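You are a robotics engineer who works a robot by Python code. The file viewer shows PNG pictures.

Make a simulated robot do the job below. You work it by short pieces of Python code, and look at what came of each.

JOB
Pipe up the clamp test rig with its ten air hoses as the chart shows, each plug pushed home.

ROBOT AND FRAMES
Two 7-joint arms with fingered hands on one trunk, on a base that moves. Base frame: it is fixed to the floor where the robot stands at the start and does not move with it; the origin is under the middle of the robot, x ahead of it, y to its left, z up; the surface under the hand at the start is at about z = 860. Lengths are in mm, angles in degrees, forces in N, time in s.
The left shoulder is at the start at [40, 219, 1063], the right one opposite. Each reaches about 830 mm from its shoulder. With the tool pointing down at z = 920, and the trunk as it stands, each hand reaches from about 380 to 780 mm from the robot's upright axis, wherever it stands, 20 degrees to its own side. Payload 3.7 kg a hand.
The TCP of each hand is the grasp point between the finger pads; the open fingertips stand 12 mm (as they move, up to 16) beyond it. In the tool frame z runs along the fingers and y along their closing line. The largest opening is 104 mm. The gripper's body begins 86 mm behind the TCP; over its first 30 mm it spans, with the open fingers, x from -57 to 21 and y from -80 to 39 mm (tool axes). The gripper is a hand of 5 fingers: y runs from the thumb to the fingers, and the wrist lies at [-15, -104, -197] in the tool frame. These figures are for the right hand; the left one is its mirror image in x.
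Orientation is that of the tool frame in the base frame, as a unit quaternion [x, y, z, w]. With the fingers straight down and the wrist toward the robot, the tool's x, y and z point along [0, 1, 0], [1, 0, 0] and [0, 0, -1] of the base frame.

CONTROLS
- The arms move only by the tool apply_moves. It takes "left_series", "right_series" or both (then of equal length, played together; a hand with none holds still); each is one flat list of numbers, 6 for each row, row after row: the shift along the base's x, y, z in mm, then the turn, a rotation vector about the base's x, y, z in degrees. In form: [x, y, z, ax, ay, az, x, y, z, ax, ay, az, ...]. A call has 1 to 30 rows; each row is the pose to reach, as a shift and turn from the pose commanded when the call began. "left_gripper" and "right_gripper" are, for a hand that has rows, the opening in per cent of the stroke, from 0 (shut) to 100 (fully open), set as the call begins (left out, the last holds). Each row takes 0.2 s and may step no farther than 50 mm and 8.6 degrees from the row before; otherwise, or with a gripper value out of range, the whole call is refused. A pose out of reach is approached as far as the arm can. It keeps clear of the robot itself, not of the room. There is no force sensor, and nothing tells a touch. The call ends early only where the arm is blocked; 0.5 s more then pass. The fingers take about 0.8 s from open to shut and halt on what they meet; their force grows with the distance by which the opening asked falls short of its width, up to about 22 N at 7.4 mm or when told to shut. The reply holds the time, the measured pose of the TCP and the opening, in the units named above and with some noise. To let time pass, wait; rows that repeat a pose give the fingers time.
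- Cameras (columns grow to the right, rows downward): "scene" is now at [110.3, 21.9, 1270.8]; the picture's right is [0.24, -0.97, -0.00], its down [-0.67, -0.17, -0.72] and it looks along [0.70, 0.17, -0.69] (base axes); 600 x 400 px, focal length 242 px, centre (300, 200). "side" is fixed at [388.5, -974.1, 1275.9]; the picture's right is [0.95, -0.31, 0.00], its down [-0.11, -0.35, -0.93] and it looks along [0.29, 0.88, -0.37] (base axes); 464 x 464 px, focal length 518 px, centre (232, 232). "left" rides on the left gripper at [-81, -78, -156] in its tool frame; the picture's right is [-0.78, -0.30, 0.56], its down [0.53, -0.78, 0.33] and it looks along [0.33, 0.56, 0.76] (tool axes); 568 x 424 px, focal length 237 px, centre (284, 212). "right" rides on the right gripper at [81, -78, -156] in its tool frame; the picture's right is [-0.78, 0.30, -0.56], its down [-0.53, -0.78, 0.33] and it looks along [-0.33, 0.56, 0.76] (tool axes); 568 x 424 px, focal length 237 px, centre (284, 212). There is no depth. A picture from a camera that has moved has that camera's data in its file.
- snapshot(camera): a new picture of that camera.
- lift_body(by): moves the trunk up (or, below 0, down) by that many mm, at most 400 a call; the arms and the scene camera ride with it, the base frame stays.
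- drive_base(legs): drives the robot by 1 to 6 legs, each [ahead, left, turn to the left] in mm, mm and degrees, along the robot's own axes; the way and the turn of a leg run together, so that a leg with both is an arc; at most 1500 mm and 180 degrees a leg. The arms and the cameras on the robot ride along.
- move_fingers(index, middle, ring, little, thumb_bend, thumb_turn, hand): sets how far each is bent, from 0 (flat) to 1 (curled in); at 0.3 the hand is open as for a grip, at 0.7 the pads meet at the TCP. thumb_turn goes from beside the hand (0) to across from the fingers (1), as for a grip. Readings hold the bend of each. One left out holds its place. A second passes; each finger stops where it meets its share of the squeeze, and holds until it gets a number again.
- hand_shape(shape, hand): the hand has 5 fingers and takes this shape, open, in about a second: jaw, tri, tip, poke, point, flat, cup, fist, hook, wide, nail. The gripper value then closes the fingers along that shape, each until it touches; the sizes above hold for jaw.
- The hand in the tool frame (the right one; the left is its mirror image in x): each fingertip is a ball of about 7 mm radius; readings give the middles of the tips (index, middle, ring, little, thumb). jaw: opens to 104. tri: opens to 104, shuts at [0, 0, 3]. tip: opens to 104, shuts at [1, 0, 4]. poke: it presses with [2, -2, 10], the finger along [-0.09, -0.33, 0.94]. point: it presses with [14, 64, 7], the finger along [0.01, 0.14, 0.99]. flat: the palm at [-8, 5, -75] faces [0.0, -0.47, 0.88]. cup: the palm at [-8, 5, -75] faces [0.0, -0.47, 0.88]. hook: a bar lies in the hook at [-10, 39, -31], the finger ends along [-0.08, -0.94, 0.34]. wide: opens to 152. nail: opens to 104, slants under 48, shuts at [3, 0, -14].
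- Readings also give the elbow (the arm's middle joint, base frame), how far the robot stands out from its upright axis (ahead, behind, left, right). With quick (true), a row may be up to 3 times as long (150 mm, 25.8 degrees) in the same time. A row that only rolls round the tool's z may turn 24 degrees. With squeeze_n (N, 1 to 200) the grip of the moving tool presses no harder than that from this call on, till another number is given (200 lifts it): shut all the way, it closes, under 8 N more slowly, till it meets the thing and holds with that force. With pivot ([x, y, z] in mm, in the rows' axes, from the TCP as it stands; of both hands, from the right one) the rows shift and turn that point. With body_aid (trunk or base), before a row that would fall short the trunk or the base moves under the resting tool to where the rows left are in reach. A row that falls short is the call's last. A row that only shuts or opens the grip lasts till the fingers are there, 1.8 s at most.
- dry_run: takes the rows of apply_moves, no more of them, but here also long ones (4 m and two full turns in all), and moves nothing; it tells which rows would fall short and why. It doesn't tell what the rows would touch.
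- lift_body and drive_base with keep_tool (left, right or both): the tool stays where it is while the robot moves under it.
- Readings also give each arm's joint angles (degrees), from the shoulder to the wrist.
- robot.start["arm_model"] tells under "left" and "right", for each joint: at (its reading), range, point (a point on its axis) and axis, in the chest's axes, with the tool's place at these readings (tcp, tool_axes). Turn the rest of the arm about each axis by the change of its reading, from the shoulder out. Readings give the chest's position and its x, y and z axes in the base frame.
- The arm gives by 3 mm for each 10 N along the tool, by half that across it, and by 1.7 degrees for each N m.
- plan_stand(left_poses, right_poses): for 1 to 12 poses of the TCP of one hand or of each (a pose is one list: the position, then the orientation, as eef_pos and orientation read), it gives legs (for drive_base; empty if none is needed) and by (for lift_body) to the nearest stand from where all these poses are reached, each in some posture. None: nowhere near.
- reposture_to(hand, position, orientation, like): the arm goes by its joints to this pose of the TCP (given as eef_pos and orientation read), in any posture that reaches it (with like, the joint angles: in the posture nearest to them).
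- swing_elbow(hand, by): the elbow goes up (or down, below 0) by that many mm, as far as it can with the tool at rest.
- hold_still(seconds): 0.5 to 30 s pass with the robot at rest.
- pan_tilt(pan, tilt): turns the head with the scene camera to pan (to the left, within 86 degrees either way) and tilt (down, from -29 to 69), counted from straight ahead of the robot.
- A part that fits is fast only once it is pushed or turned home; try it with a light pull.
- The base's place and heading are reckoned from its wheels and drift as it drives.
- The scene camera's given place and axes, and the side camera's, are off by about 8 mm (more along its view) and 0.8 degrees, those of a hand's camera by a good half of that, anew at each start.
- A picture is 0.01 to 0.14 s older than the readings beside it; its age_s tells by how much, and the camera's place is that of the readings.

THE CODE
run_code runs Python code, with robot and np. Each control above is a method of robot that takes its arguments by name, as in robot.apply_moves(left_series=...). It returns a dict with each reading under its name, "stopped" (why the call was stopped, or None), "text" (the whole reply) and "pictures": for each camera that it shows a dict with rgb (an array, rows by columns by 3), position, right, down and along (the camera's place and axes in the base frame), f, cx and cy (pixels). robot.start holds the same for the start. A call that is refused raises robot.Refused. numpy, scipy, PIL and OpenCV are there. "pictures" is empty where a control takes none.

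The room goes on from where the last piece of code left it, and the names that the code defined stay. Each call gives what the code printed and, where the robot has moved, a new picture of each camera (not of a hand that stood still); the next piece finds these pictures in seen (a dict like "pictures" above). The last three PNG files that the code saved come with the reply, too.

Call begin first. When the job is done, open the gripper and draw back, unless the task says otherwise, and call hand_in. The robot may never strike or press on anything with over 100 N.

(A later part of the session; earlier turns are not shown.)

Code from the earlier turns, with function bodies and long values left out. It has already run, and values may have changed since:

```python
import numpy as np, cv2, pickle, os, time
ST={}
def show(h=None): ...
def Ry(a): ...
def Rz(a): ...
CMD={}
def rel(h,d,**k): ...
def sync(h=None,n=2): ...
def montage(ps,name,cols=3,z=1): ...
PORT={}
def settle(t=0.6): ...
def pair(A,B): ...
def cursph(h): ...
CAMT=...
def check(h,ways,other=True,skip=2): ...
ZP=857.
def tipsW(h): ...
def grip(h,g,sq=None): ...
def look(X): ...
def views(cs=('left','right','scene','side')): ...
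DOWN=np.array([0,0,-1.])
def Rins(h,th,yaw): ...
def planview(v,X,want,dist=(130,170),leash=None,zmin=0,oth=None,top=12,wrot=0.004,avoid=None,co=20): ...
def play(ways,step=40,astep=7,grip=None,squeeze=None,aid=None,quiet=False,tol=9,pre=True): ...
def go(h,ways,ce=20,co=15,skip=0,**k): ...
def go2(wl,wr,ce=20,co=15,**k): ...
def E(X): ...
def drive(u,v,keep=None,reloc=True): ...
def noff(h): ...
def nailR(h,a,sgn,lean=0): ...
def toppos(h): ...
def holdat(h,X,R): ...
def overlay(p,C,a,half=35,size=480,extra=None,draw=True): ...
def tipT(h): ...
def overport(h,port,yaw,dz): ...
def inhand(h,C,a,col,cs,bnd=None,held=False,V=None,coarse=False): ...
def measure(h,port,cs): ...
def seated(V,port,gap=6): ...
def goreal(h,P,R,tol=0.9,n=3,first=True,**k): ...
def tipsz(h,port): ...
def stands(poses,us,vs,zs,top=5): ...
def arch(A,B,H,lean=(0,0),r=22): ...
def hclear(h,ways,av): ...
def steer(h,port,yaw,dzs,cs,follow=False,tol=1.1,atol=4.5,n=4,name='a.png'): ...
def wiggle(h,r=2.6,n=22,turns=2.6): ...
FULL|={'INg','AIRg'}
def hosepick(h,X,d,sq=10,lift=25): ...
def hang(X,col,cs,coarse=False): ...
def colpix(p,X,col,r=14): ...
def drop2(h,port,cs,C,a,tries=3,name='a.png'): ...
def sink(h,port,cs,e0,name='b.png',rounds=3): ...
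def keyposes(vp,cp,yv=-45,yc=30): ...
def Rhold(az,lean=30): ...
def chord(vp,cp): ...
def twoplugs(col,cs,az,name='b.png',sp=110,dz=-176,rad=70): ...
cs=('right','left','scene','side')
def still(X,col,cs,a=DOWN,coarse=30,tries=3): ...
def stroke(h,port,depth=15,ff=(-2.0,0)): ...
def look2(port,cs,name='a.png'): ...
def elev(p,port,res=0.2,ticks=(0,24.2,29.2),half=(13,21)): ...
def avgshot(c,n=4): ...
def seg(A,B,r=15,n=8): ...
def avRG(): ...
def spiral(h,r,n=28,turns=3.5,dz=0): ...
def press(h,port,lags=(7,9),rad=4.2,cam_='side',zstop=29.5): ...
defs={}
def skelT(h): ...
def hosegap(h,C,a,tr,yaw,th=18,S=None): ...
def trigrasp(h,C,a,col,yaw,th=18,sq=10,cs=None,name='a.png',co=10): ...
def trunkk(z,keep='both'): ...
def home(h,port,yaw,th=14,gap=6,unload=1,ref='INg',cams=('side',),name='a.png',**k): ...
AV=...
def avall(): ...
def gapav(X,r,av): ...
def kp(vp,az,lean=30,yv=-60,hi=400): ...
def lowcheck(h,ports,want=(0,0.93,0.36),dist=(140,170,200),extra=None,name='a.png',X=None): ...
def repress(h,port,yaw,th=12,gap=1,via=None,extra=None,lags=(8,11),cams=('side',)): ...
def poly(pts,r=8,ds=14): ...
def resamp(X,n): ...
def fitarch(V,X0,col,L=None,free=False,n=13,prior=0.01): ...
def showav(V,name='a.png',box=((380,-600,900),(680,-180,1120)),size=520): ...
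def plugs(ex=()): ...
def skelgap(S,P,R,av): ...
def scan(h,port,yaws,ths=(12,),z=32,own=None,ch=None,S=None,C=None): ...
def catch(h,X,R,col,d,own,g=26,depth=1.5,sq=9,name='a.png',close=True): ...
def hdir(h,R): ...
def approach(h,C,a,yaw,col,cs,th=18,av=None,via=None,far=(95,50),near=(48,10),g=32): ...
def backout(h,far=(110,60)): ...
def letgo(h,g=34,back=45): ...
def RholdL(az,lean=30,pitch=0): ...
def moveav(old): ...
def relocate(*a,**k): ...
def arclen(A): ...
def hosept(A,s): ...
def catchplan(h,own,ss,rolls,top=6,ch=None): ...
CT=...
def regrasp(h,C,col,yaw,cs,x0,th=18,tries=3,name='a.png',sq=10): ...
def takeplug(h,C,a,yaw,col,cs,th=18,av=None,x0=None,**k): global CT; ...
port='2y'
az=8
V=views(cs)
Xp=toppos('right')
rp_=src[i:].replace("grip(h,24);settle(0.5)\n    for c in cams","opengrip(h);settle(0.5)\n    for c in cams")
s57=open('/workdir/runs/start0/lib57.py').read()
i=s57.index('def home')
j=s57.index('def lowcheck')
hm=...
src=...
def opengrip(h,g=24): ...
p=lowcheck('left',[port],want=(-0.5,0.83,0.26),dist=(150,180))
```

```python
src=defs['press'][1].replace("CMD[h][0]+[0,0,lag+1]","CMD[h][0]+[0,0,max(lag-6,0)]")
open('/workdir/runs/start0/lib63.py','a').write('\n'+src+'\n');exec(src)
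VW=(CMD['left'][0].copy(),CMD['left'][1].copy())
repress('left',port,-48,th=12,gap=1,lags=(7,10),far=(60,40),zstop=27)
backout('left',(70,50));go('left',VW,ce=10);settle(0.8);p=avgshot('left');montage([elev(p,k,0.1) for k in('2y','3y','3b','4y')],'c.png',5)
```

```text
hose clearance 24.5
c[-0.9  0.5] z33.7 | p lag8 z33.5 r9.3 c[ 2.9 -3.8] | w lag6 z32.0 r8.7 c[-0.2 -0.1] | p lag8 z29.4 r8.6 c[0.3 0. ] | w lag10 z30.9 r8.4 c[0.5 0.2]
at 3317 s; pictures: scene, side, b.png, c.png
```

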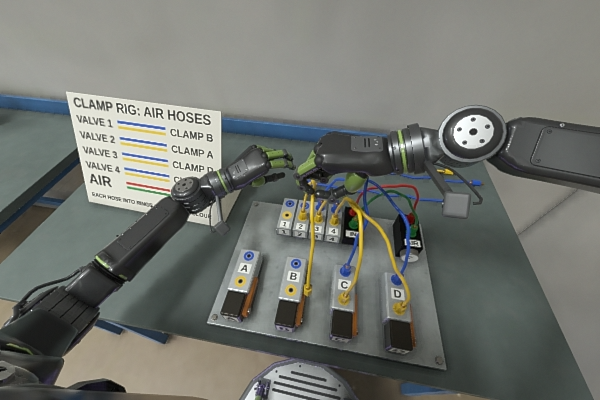

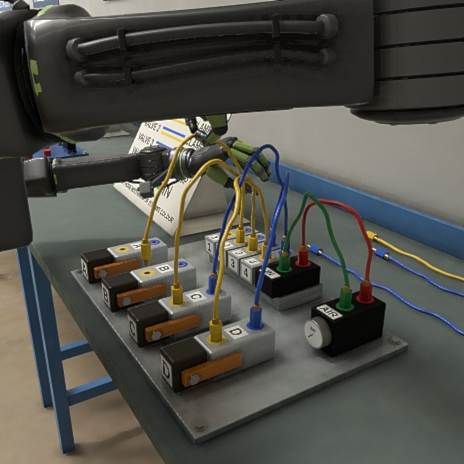

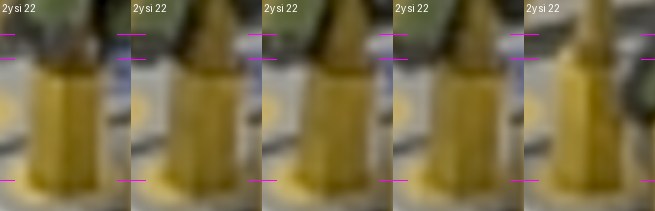

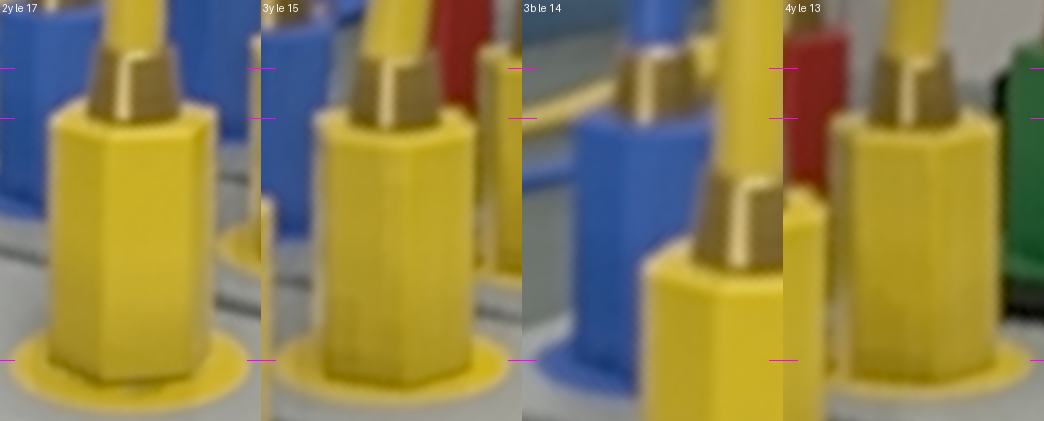

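```python
P,R=CMD['left'];ws=[(P-R[:,2]*50+[0,0,30],R),(E([520,-120,1120]),Rins('left',25,-25))];check('left',ws);print(hclear('left',ws,avall()))
cp_='Ay';Xh=PORT[cp_]+Rz(-22)@[112,0,0];Xh[2]=1124;print(Xh,np.linalg.norm(Xh-PORT['2y']-[0,0,30]))
Rl=Rins('left',20,15);Rp=Rins('left',14,10)
poses=[('right',)+holdat('right',Xh,Rhold(-22,30)),('left',PORT[cp_]+[0,0,75]-Rl@CT,Rl),('left',PORT[cp_]+[-25,92,125]-Rl@CT,Rl),('left',PORT[cp_]+[0,0,30]-Rp@CT,Rp)]
o=stands(poses,[-100,-60,-20,20],[-380,-320,-260,-200],[1260,1320],5)
```

```text
left ikerr 0.0 env (61.8, 'chart', 14) other (121.7, (4, 0)) q [ 66.4  83.2 -53.2 111.6 115.7 -66.3   3.9] elb [ 178.1  159.1 1223.3]
84.4
[ 506.3 -212.7 1124. ] 201.7070463906254
(29, -100, -200, 1320, [41, 43, 29, 43])
(27, -100, -380, 1260, [32, 30, 27, 34])
(27, -100, -380, 1320, [27, 35, 30, 40])
(27, -100, -320, 1320, [31, 35, 27, 41])
(27, -100, -260, 1320, [36, 39, 27, 45])
at 3317 s; pictures: none, as the robot has not moved
```

```python
go('left',ws+[(E([560,-110,1200]),Rins('left',22,-20))],ce=10)
drive(-70,-280,keep='right');show()
Xh=PORT[cp_]+Rz(-22)@[112,0,0];Xh[2]=1124
go('right',holdat('right',Xh,Rhold(-22,30)),step=8,astep=3);settle(2);look(E([480,-240,950]));sync()
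Xp=toppos('right');C,a,V=still(Xp+Rz(-22)@[-110,0,-148],'y',cs,DOWN,45);print(C-PORT[cp_],ST['right_fingertips'][0],ST['right_fingertips'][4])
AV[port]=fitarch(V,np.array([PORT[port]+[0,0,30],PORT[port]*0.5+Xp*0.5+[25,-10,25],Xp,Xp*0.4+C*0.6+[-10,4,40],C+[0,0,17]]),'y',L=400,thru=(222,Xp),caps=(10,4));showav(V,'b.png',box=((350,-450,900),(680,-100,1180)))
grip('left',32);scan('left',cp_,range(-15,46,15),(20,),own=port,C=C)
```

```text
rig at [-2.26, 68.64, 0.0, 5.71] marks 12 rms 0.09 base [ -69.8 -277.7    0. ]
left T [ 337.8   57.3 1199.7] z [-0.13, -0.36, -0.93] y [0.94, -0.34, -0.0] open 25.3 q [73.1, 71.9, -41.1, 102.0, 107.1, -83.4, 14.5] elb [  31.5  245.6 1221.9]
right T [ 502.4 -285.5 1115.7] z [-0.07, 0.49, -0.87] y [-0.12, 0.86, 0.5] open 0.0 q [86.6, 31.3, -82.8, 59.0, 148.6, -68.9, -76.8] elb [ 282.6 -611.2 1224.6]
plug [ 424.1 -170.6  950.9] axis [0.02, 0.02, -1.0] fit 0.56 n191/2 ['right', 'left', 'scene', 'side']
[20.9 -0.3 46. ] [3.4, 3.6, -13.0] [3.4, -11.8, -14.9]
y len 407 apex [ 502.8 -214.4 1119.1] cost 555
20 -15 {'2y': (13, 13)} mg 39 env (59.2, 'clamps')
20 0 {'2y': (17, 17)} mg 33 env (59.2, 'clamps')
20 15 {'2y': (19, 19)} mg 30 env (59.2, 'clamps')
20 30 {'2y': (19, 19)} mg 27 env (59.2, 'clamps')
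20 45 {'2y': (20, 20)} mg 13 env (59.2, 'clamps')
at 3339 s; pictures: scene, right, left, side, b.png
```

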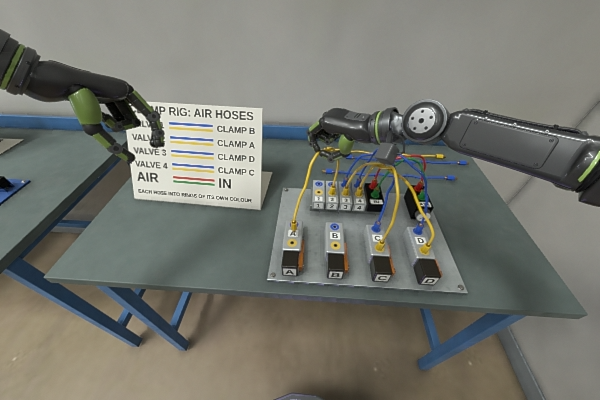

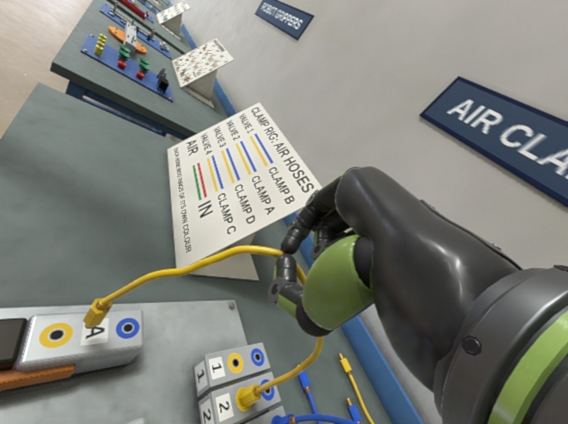

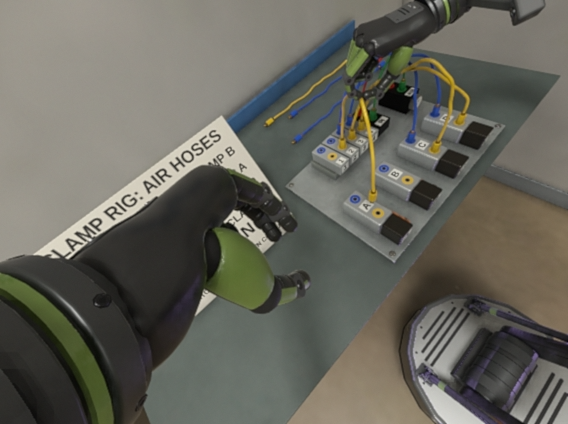

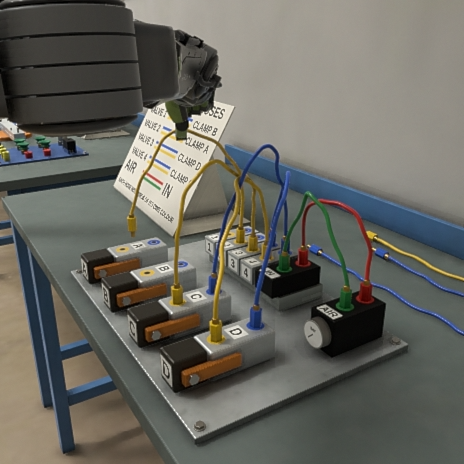

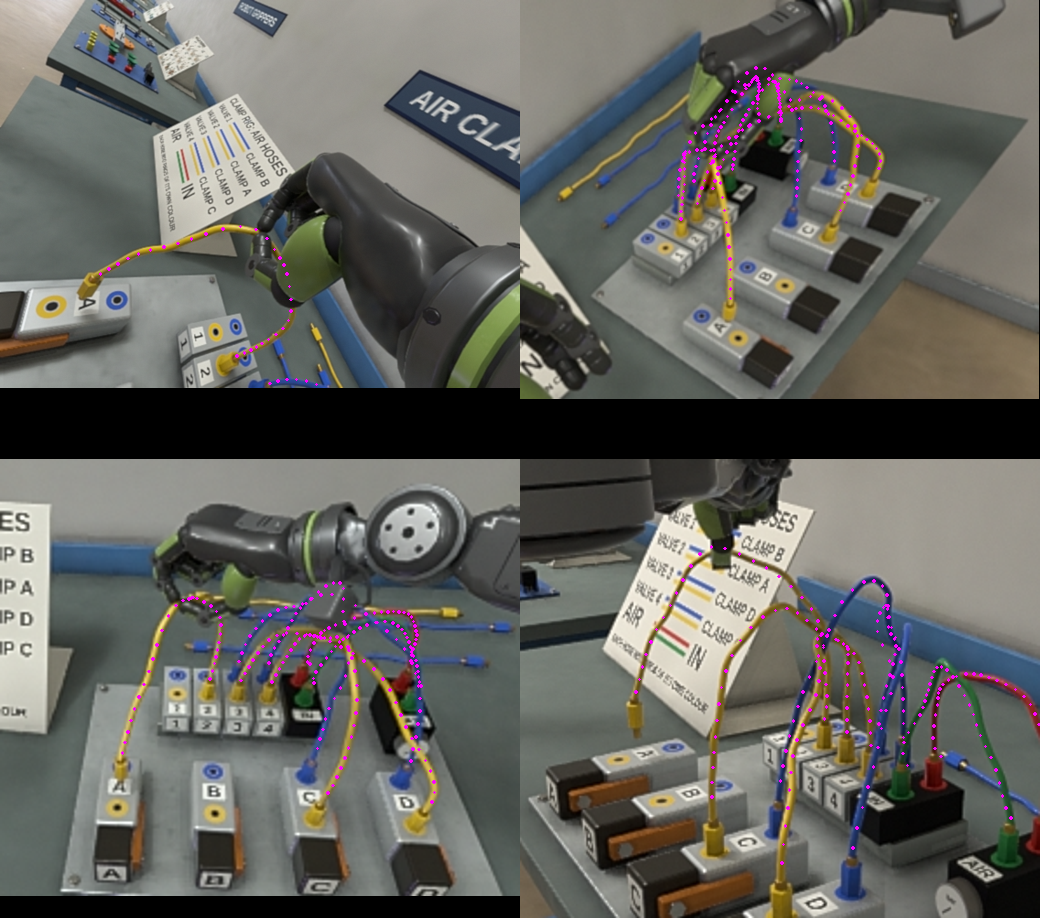

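```python
yaw=5;oth=np.vstack([A for k,A in AV.items() if k!=port])
C,a=takeplug('left',C,a,yaw,'y',cs,th=19,av=oth,x0=0.4)
Xh2=PORT[cp_]+[72,-34,178]
go2([overport('left',cp_,yaw,15)],[holdat('right',Xh2,CMD['right'][1])],ce=4,step=12);settle()
print('chord',np.linalg.norm(toppos('right')-PORT[cp_]-[0,0,30]),pair(cursph('left'),cursph('right')))
e,V=steer('left',cp_,yaw,[9,3],cs)
```

```text
hose clearance 223.8 pair at grasp (82.4, (4, 1))
plug [ 424.3 -172.8  950. ] axis [0.02, -0.0, -1.0] fit 0.55 n225/1 ['right', 'left', 'scene', 'side']
left c [-0.1 -1.   9.1] th 21.9 ph -0.6 open 32.0 tips y [ 22.9  23.6 -24.6] rings [4, 12, 11, 6] fit 0.71 n192 sd [0.5 0.6]
left c [0.2 2.3 6.4] th 21.3 ph -0.6 open 32.0 tips y [ 22.9  23.6 -24.6] rings [4, 12, 11, 6] fit 0.76 n197 sd [0.5 0.6]
left c [-0.6  1.5  4.7] th 21.7 ph -2.4 open 5.2 tips y [  8.   10.5 -14. ] rings [5, 13, 11, 6] fit 0.38 n91 sd [0.9 1. ]
chord 168.15483705035524 (63.1, (4, 0))
tip-port [-1.7  1.5 16.4] tilt 1.7 c [-1.2  1.   3.4] th 20 ph -2 fit 0.53 n80 lag [-1.   2.6  0.3] [6, 12, 11, 5]
tip-port [0.8 1.3 9.5] tilt 1.5 c [-1.  -1.2  3.5] th 22 ph -1 fit 0.55 n69 lag [0.3 2.5 0.3] [6, 12, 10, 6]
tip-port [-2.   0.9  2.1] tilt 2.6 c [-1.9  0.8  1.1] th 24 ph -4 fit 0.43 n47 lag [-1.   2.1 -1.3] [5, 12, 10, 7]
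tip-port [ 1.2 -1.6  5.1] tilt 3.9 c [-0.9  1.2  2.4] th 24 ph 1 fit 0.30 n48 lag [-1.1  1.1  1.4] [5, 12, 10, 6]
tip-port [2.  1.8 1.7] tilt 3.1 c [0.3 1.9 2.1] th 22 ph 1 fit 0.40 n58 lag [ 0.4  1.8 -0.3] [5, 12, 10, 7]
tip-port [1.  1.3 2.8] tilt 3.3 c [0.6 1.1 2. ] th 23 ph 0 fit 0.40 n58 lag [ 0.6  0.9 -0.4] [5, 12, 9, 7]
=> e [1.2 1.  2.9] tilt 3.3
at 3370 s; pictures: scene, right, left, side, b.png, a.png
```

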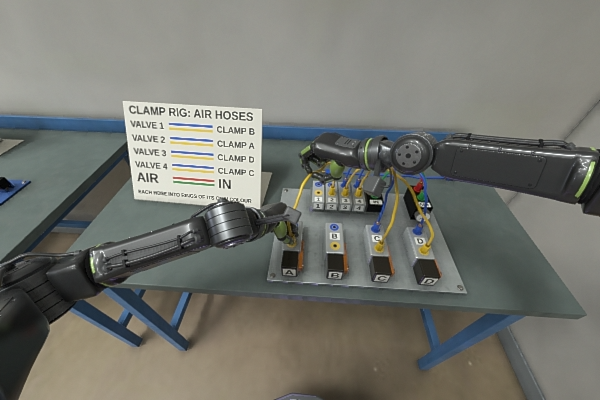

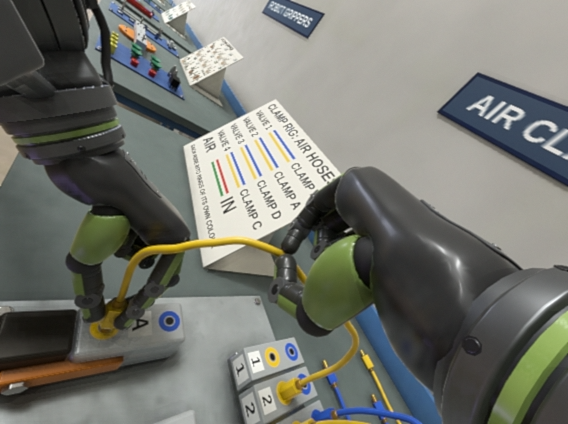

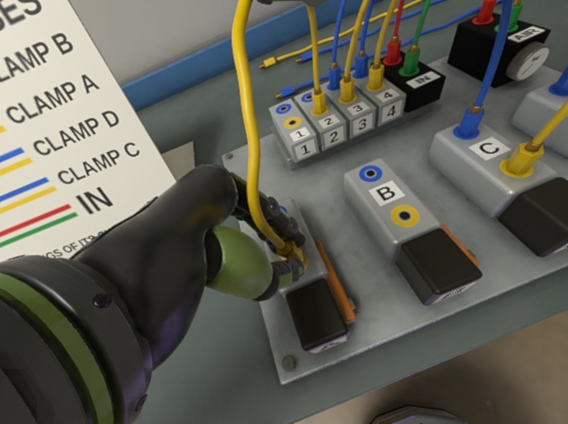

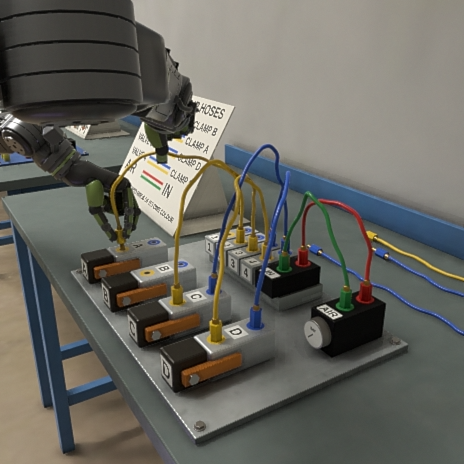

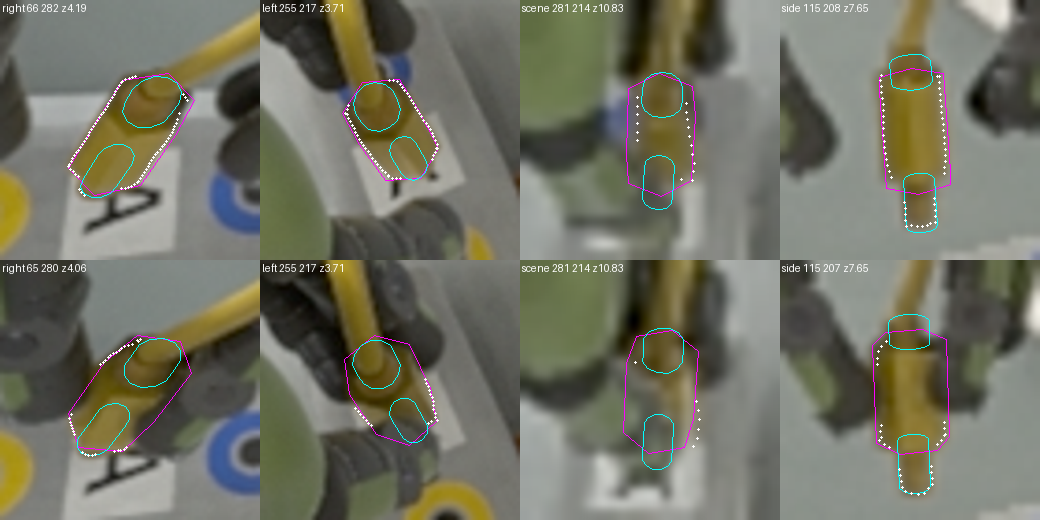

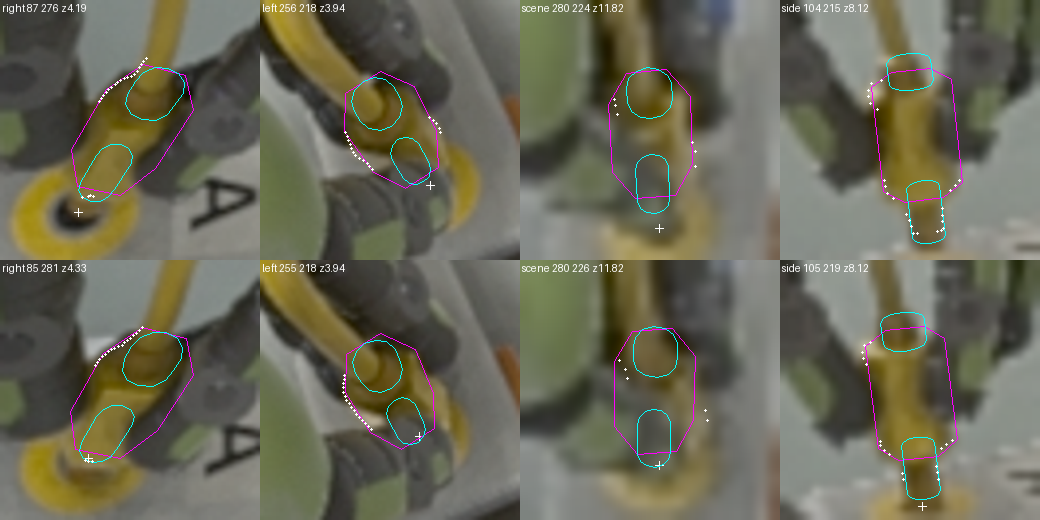

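```python
P,R=CMD['left'];tip=P+R@tipT('left');Rn=Ry(4)@R
play({'left':[(tip-Rn@tipT('left')-[0.8,0.6,0],Rn)]},step=10,astep=3);settle()
e,tl,V,im=measure('left',cp_,cs)
e=sink('left',cp_,cs,e)
if e[2]<-3.5 and np.linalg.norm(e[:2])<2.8:
    home('left',cp_,yaw,th=13,gap=min(12+e[2],6),cams=('side',),ref='Cy',lags=(5,7,9),zstop=29.0)
```

```text
tip-port [-0.8  1.2  2.9] tilt 2.0 c [2.1 0.3 2.4] th 24 ph 2 fit 0.35 n21 lag [-0.2  1.  -0.1] [5, 12, 10, 7]
[ 0.4  1.7 -0.6] lag 3.4 | [ 2.9  2.5 -2.5] lag 3.1 | [ 0.9  1.1 -6. ] lag 1.6
tip-port [-0.1  1.4 -4.9] tilt 2.0 c [ 2.  -0.5  1.4] th 24 ph 1 fit 0.22 n12 lag [2.1 2.8 2. ] [5, 12, 10, 7]
c[ 0.2 -0.8] z37.5 | p lag5 z36.4 r9.8 c[-1.4 -0.1] | w lag6 z35.4 r10.2 c[ 1.9 -0. ] | p lag7 z35.5 r10.3 c[ 1.8 -0.2] | w lag5 z31.6 r10.0 c[ 0.4 -0.4] | p lag9 z31.7 r11.2 c[ 2.3 -2.6] | w lag7 z28.6 r11.0 c[ 0.9 -2.5]
at 3425 s; pictures: scene, left, side, b.png, a.png
```

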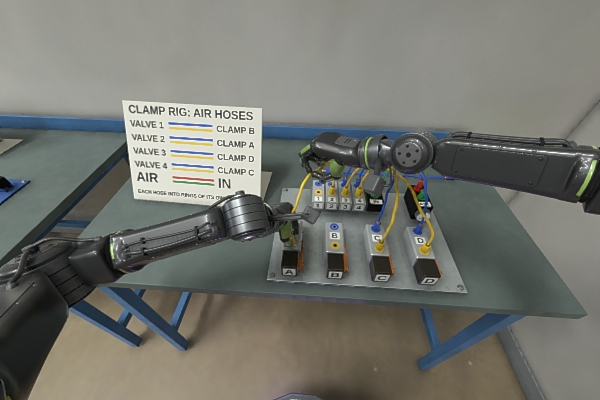

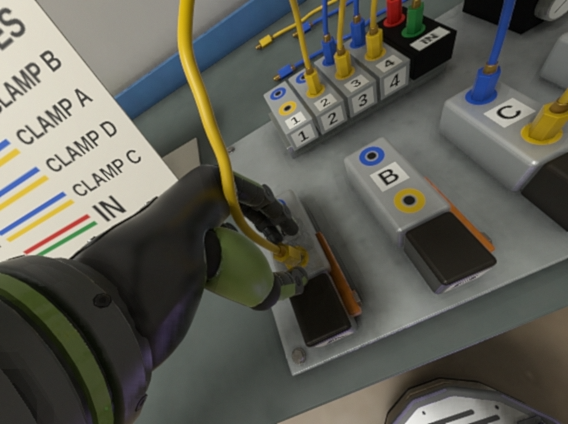

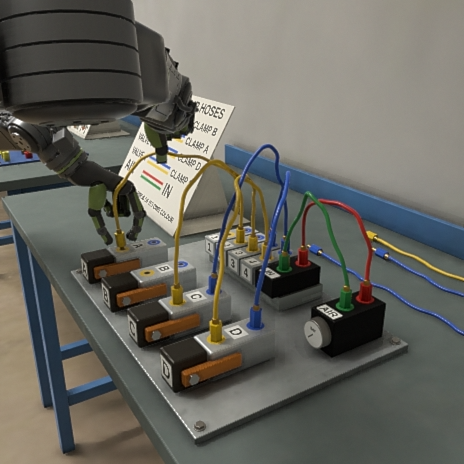

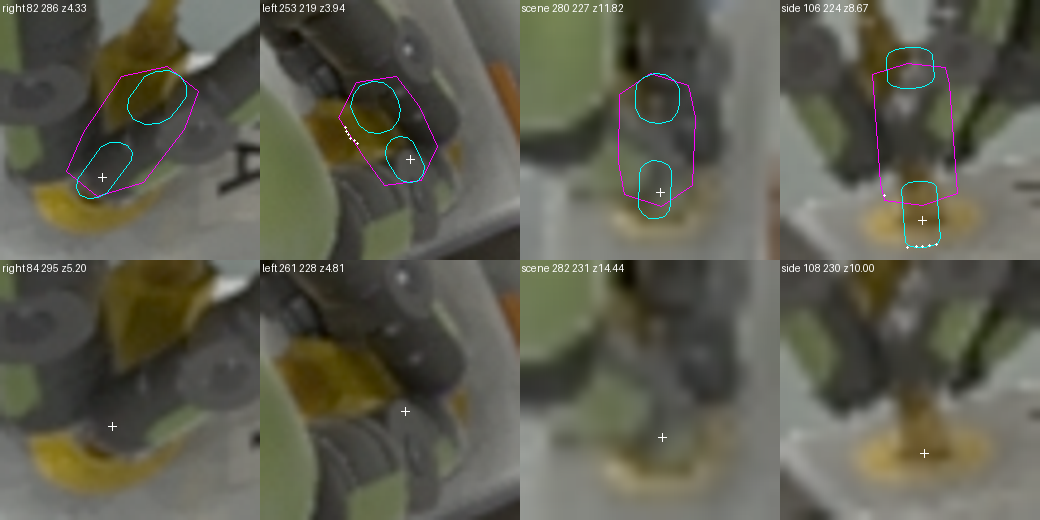

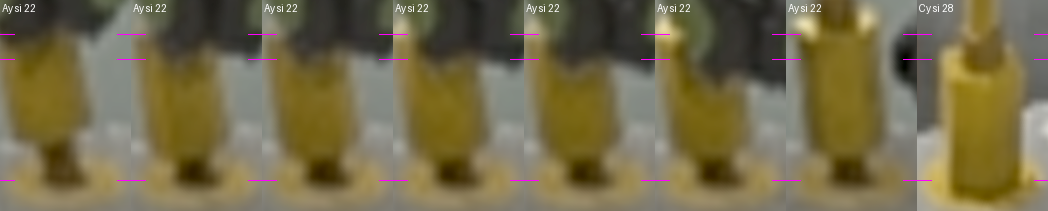

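```python
V=views(cs);g,im=seated(V,cp_,8);montage(im+[overlay(p,PORT[cp_]+[0,0,18],None,30,260) for p in V.values()],'a.png',4)
print(tipsz('left',cp_)[0],np.linalg.norm(toppos('right')-PORT[cp_]-[0,0,38]))
```

```text
Ay gap 8.7 lean [-4.   3.5] fit 0.46 n97 sd 0.87
[[ 18.5  -8.6  20.8]
 [ 16.9   9.5  16.1]
 [-22.3  -3.5  20.3]] 160.148965376179
at 3425 s; pictures: a.png
```

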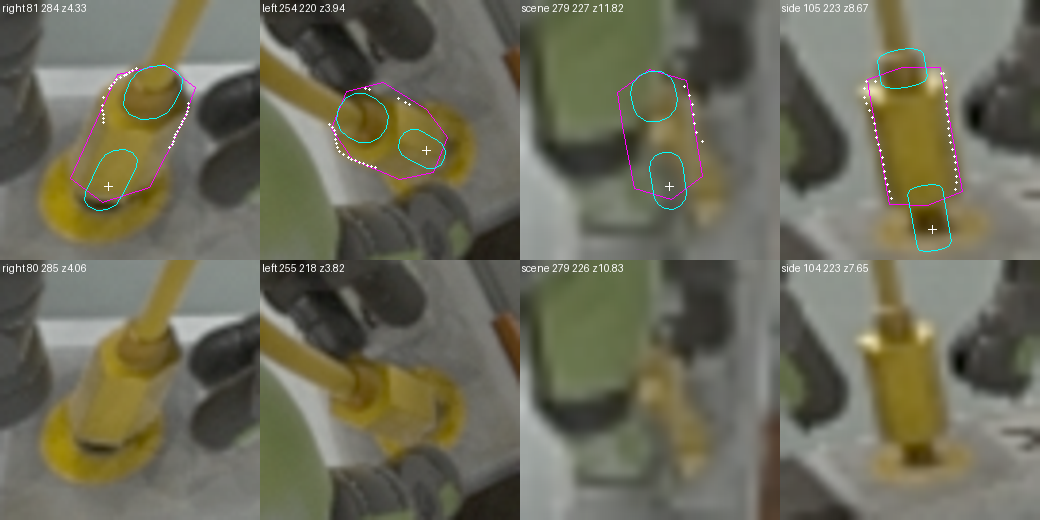

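```python
rel('right',[4,-3,2],step=5)
R=Rins('left',18,yaw);Cc=PORT[cp_]+[-0.8,0.7,8.7+12.1]
goreal('left',Cc-R@[0.4,0,5.0],R,step=6,astep=3);grip('left',0,10);settle(0.8)
C,a,V=inhand('left',Cc,DOWN,'y',cs,held=True)
e,tl,V,im=measure('left',cp_,cs);montage(im,'a.png',4)
e=sink('left',cp_,cs,e,rounds=2) if e[2]>-4 else e
```

```text
left c [3.8 1.7 8.4] th 15.5 ph -0.8 open 8.1 tips y [  7.   12.5 -11.5] rings [5, 11, 10, 6] fit 0.29 n39 sd [1.7 3.1]
tip-port [-1.   1.8 -6. ] tilt 3.7 c [3.9 1.8 8.4] th 15 ph -2 fit 0.39 n40 lag [-0.4  0.6  2.1] [5, 11, 10, 7]
at 3433 s; pictures: scene, right, left, side, a.png
```

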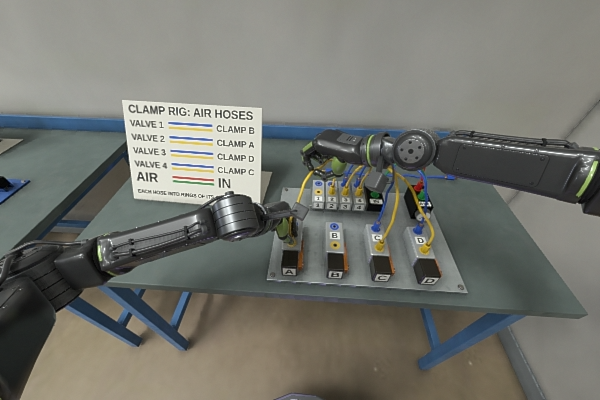

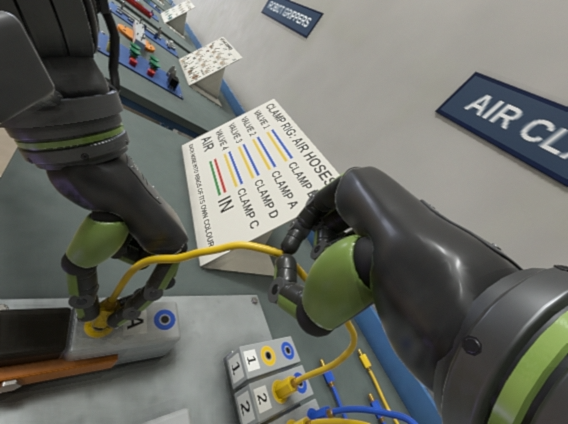

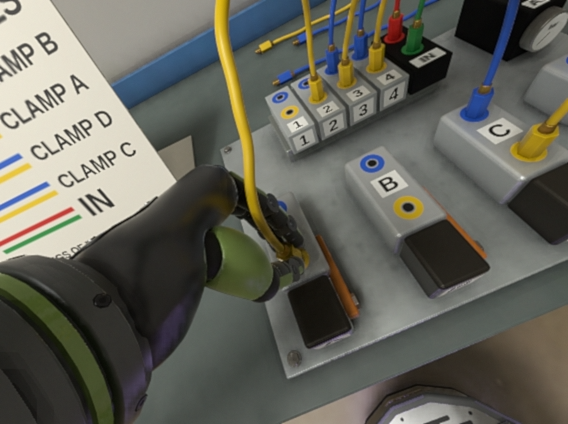

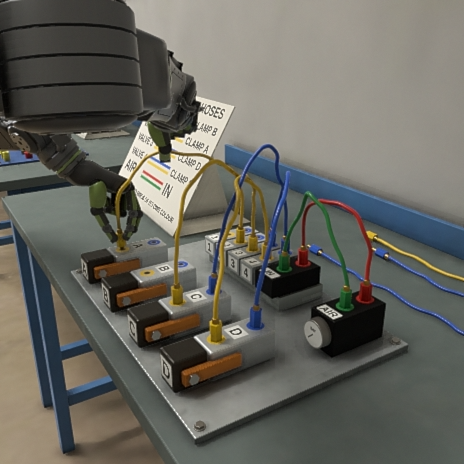

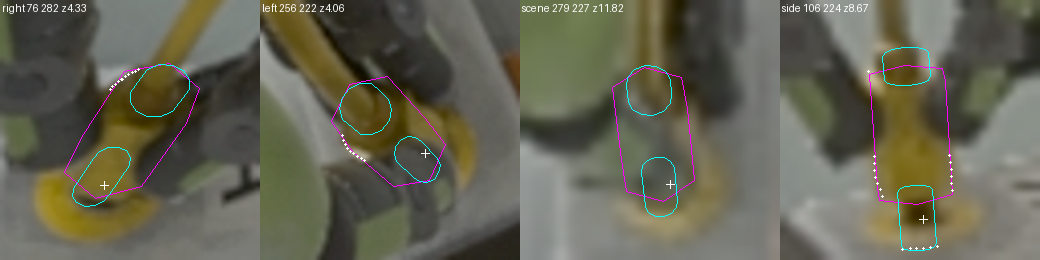

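```python
play({'left':[(CMD['left'][0]+[1.0,-1.6,-1.0],CMD['left'][1])]},step=2,pre=False,tol=15);wiggle('left',2.2,16,2.2);settle()
a0=elev(avgshot('side'),cp_)
opengrip('left');V=views(cs);g,im=seated(V,cp_,5)
home('left',cp_,yaw,th=13,gap=max(min(g,7),2),unload=0,cams=('side',),ref='Cy',lags=(5,7,9),zstop=28.0)
montage([a0]+im,'b.png',5)
```

```text
Ay gap 5.6 lean [-0.8  4.2] fit 0.53 n107 sd 0.53
c[ 0.8 -0.4] z39.0 | p lag4 z36.9 r9.8 c[3.5 1.2] | w lag3 z34.5 r9.7 c[ 2.2 -0.4] | p lag7 z34.8 r9.8 c[ 1.6 -0.5] | w lag6 z31.8 r10.0 c[-0.8 -0.7] | p lag9 z32.0 r9.6 c[2.7 0.4] | w lag11 z32.2 r10.6 c[ 0.3 -1.4]
at 3475 s; pictures: scene, left, side, a.png, b.png
```

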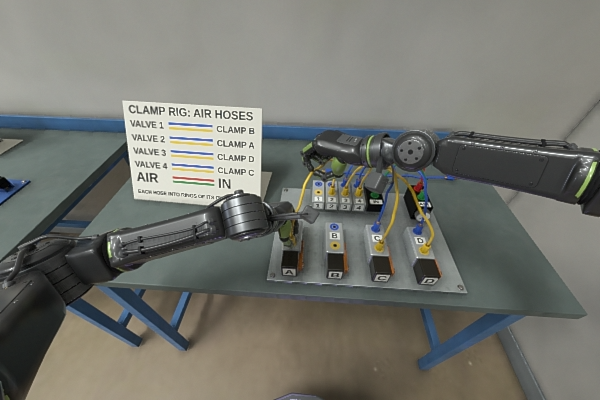

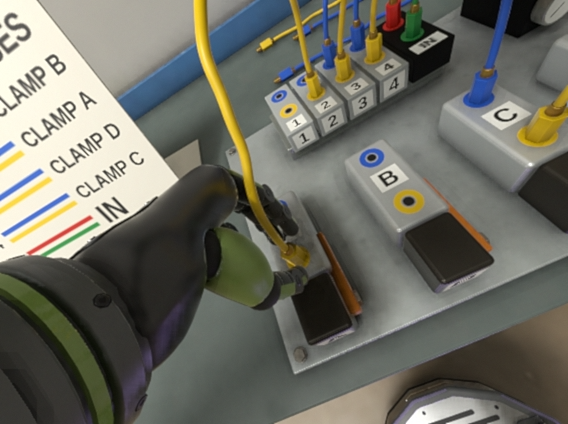

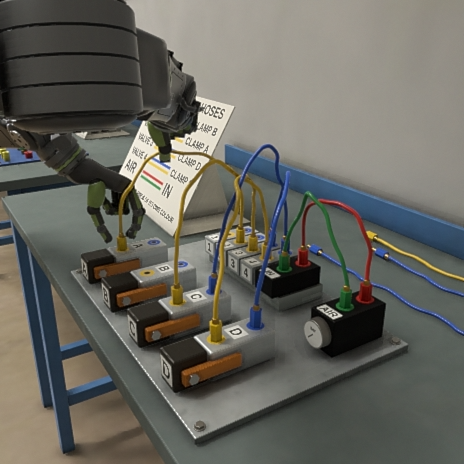

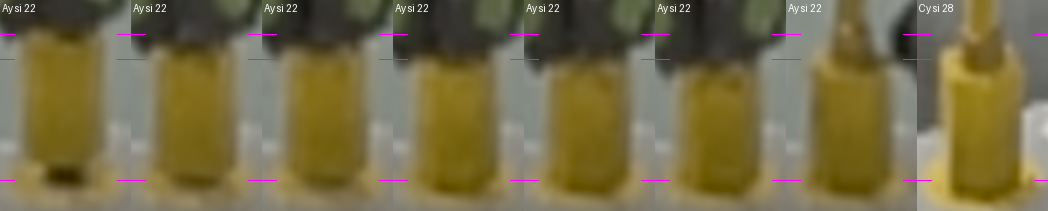

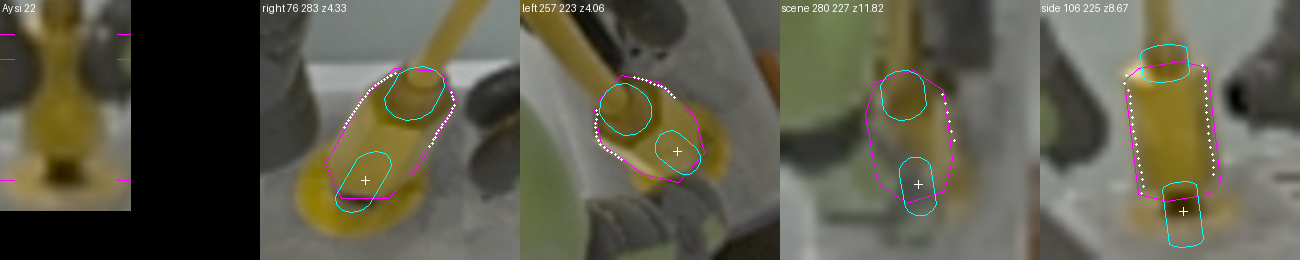

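```python
FULL.add(cp_);backout('left',(90,50));letgo('right',30,45);rel('right',[0,-20,90]);settle(1);sync()
V=views(cs);A,B=PORT['2y'],PORT['Ay']
AV['2y']=fitarch(V,arch(A+[0,0,30],B+[0,0,30],150)[:,:3],'y',L=400,caps=(15,6,4));showav(V,'b.png',box=((350,-450,900),(680,-100,1180)))
p=lowcheck('left',[cp_],want=(-0.2,0.95,0.24),dist=(120,150,180));montage([elev(p,k,0.1) for k in('Ay','Cy','2y')],'c.png',5)
```

```text
y len 402 apex [ 469.3 -207.7 1084.4] cost 261
view left (60, 0, -45, (0.75, -0.4), 180) off 3 P [529.5 -99.4 898.5] {'env': np.float64(26.0), 'oth': np.float64(185.0), 'mg': np.float64(33.0), 'el': array([ 150.,   90., 1032.])}
hose clearance 70.6
at 3487 s; pictures: scene, right, left, side, b.png, a.png, c.png
```

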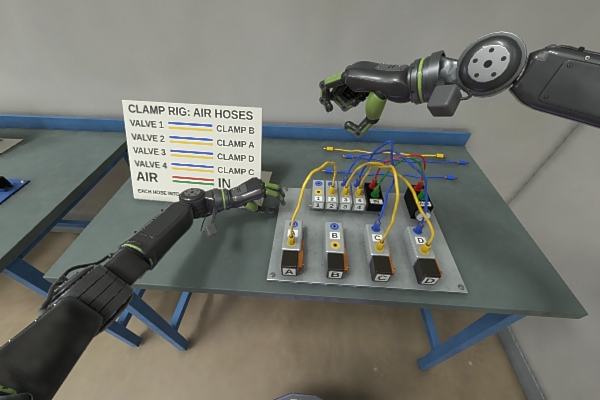

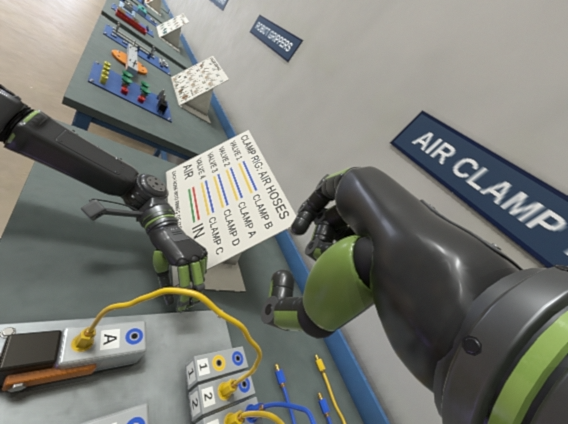

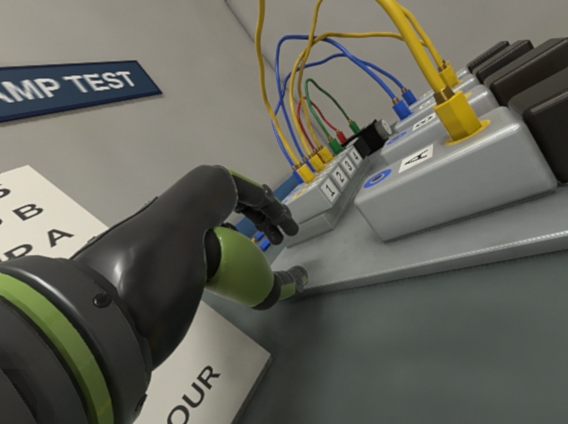

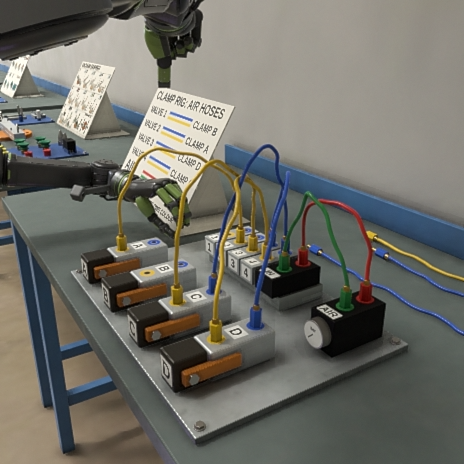

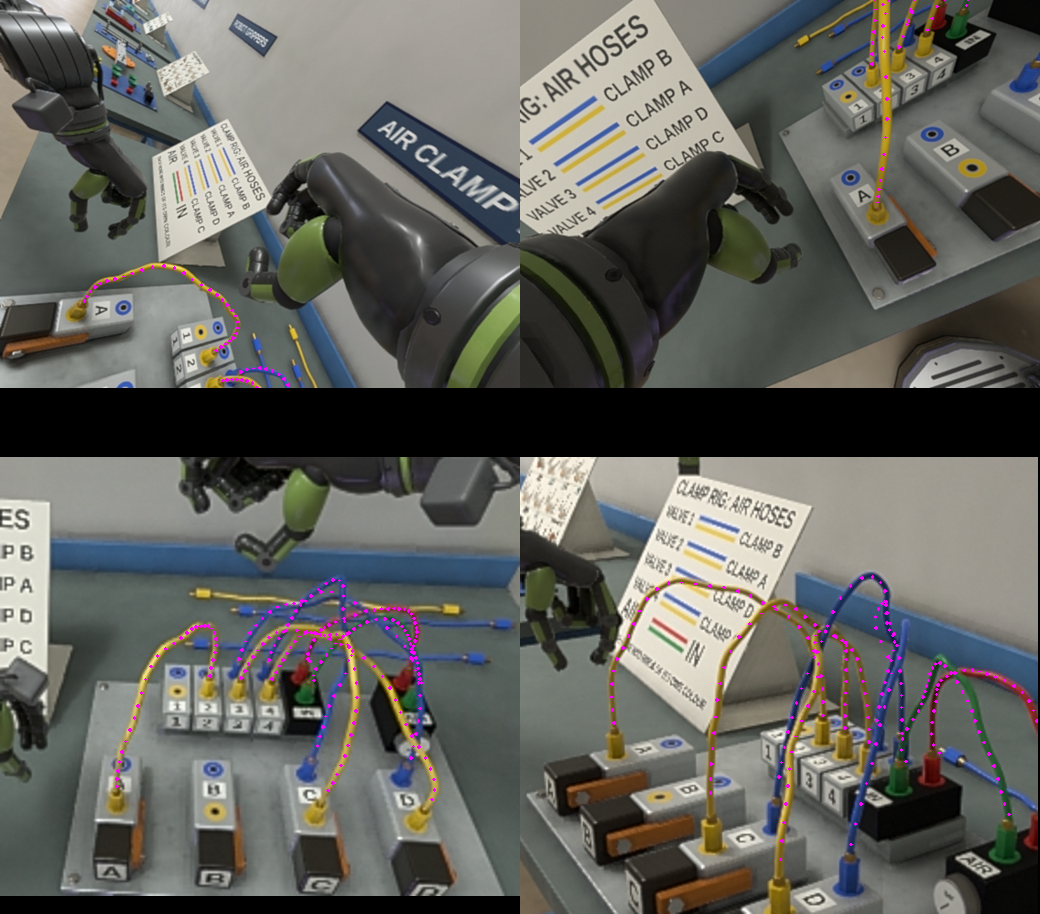

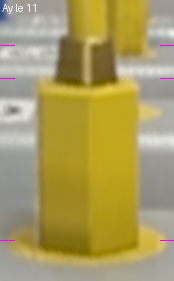

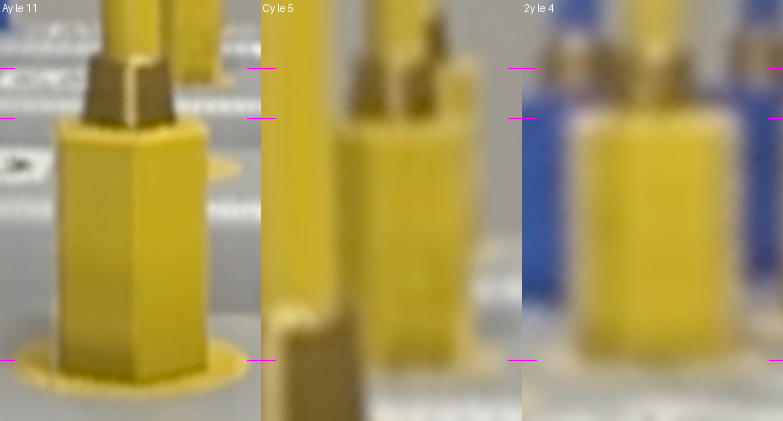

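```python
P,R=CMD['left'];ws=[(P+[-40,30,80],R),(E([430,-60,1120]),Rins('left',22,-35)),(E([430,-80,1330]),Rins('left',25,-30))];check('left',ws);print(hclear('left',ws,avall()))
go('left',ws,ce=10)
go('right',(E([500,-440,1280]),Rz(5)@nailR('right',[0,1,0],1)),grip=18);sync()
R=nailR('right',[-0.1,1,0],1)
o=stands([('right',np.r_[888,-467,ZP]-R@noff('right'),R),('right',np.r_[888,-467,1150]-R@noff('right'),R)],[150,180,210],[-500,-440,-380],[1140,1190,1240],5)
```

```text
left ikerr 0.0 env (48.5, 'chart', 10) other (178.7, (3, 3)) q [108.5  44.1 -64.2  69.4 114.  -92.9  11. ] elb [ 154.5  171.8 1311.7]
116.7
(35, 210, -380, 1240, [35, 37])
(33, 210, -440, 1240, [33, 35])
(33, 210, -380, 1190, [42, 33])
(32, 210, -440, 1190, [39, 32])
(31, 210, -500, 1190, [34, 31])
at 3495 s; pictures: scene, right, left, side
```

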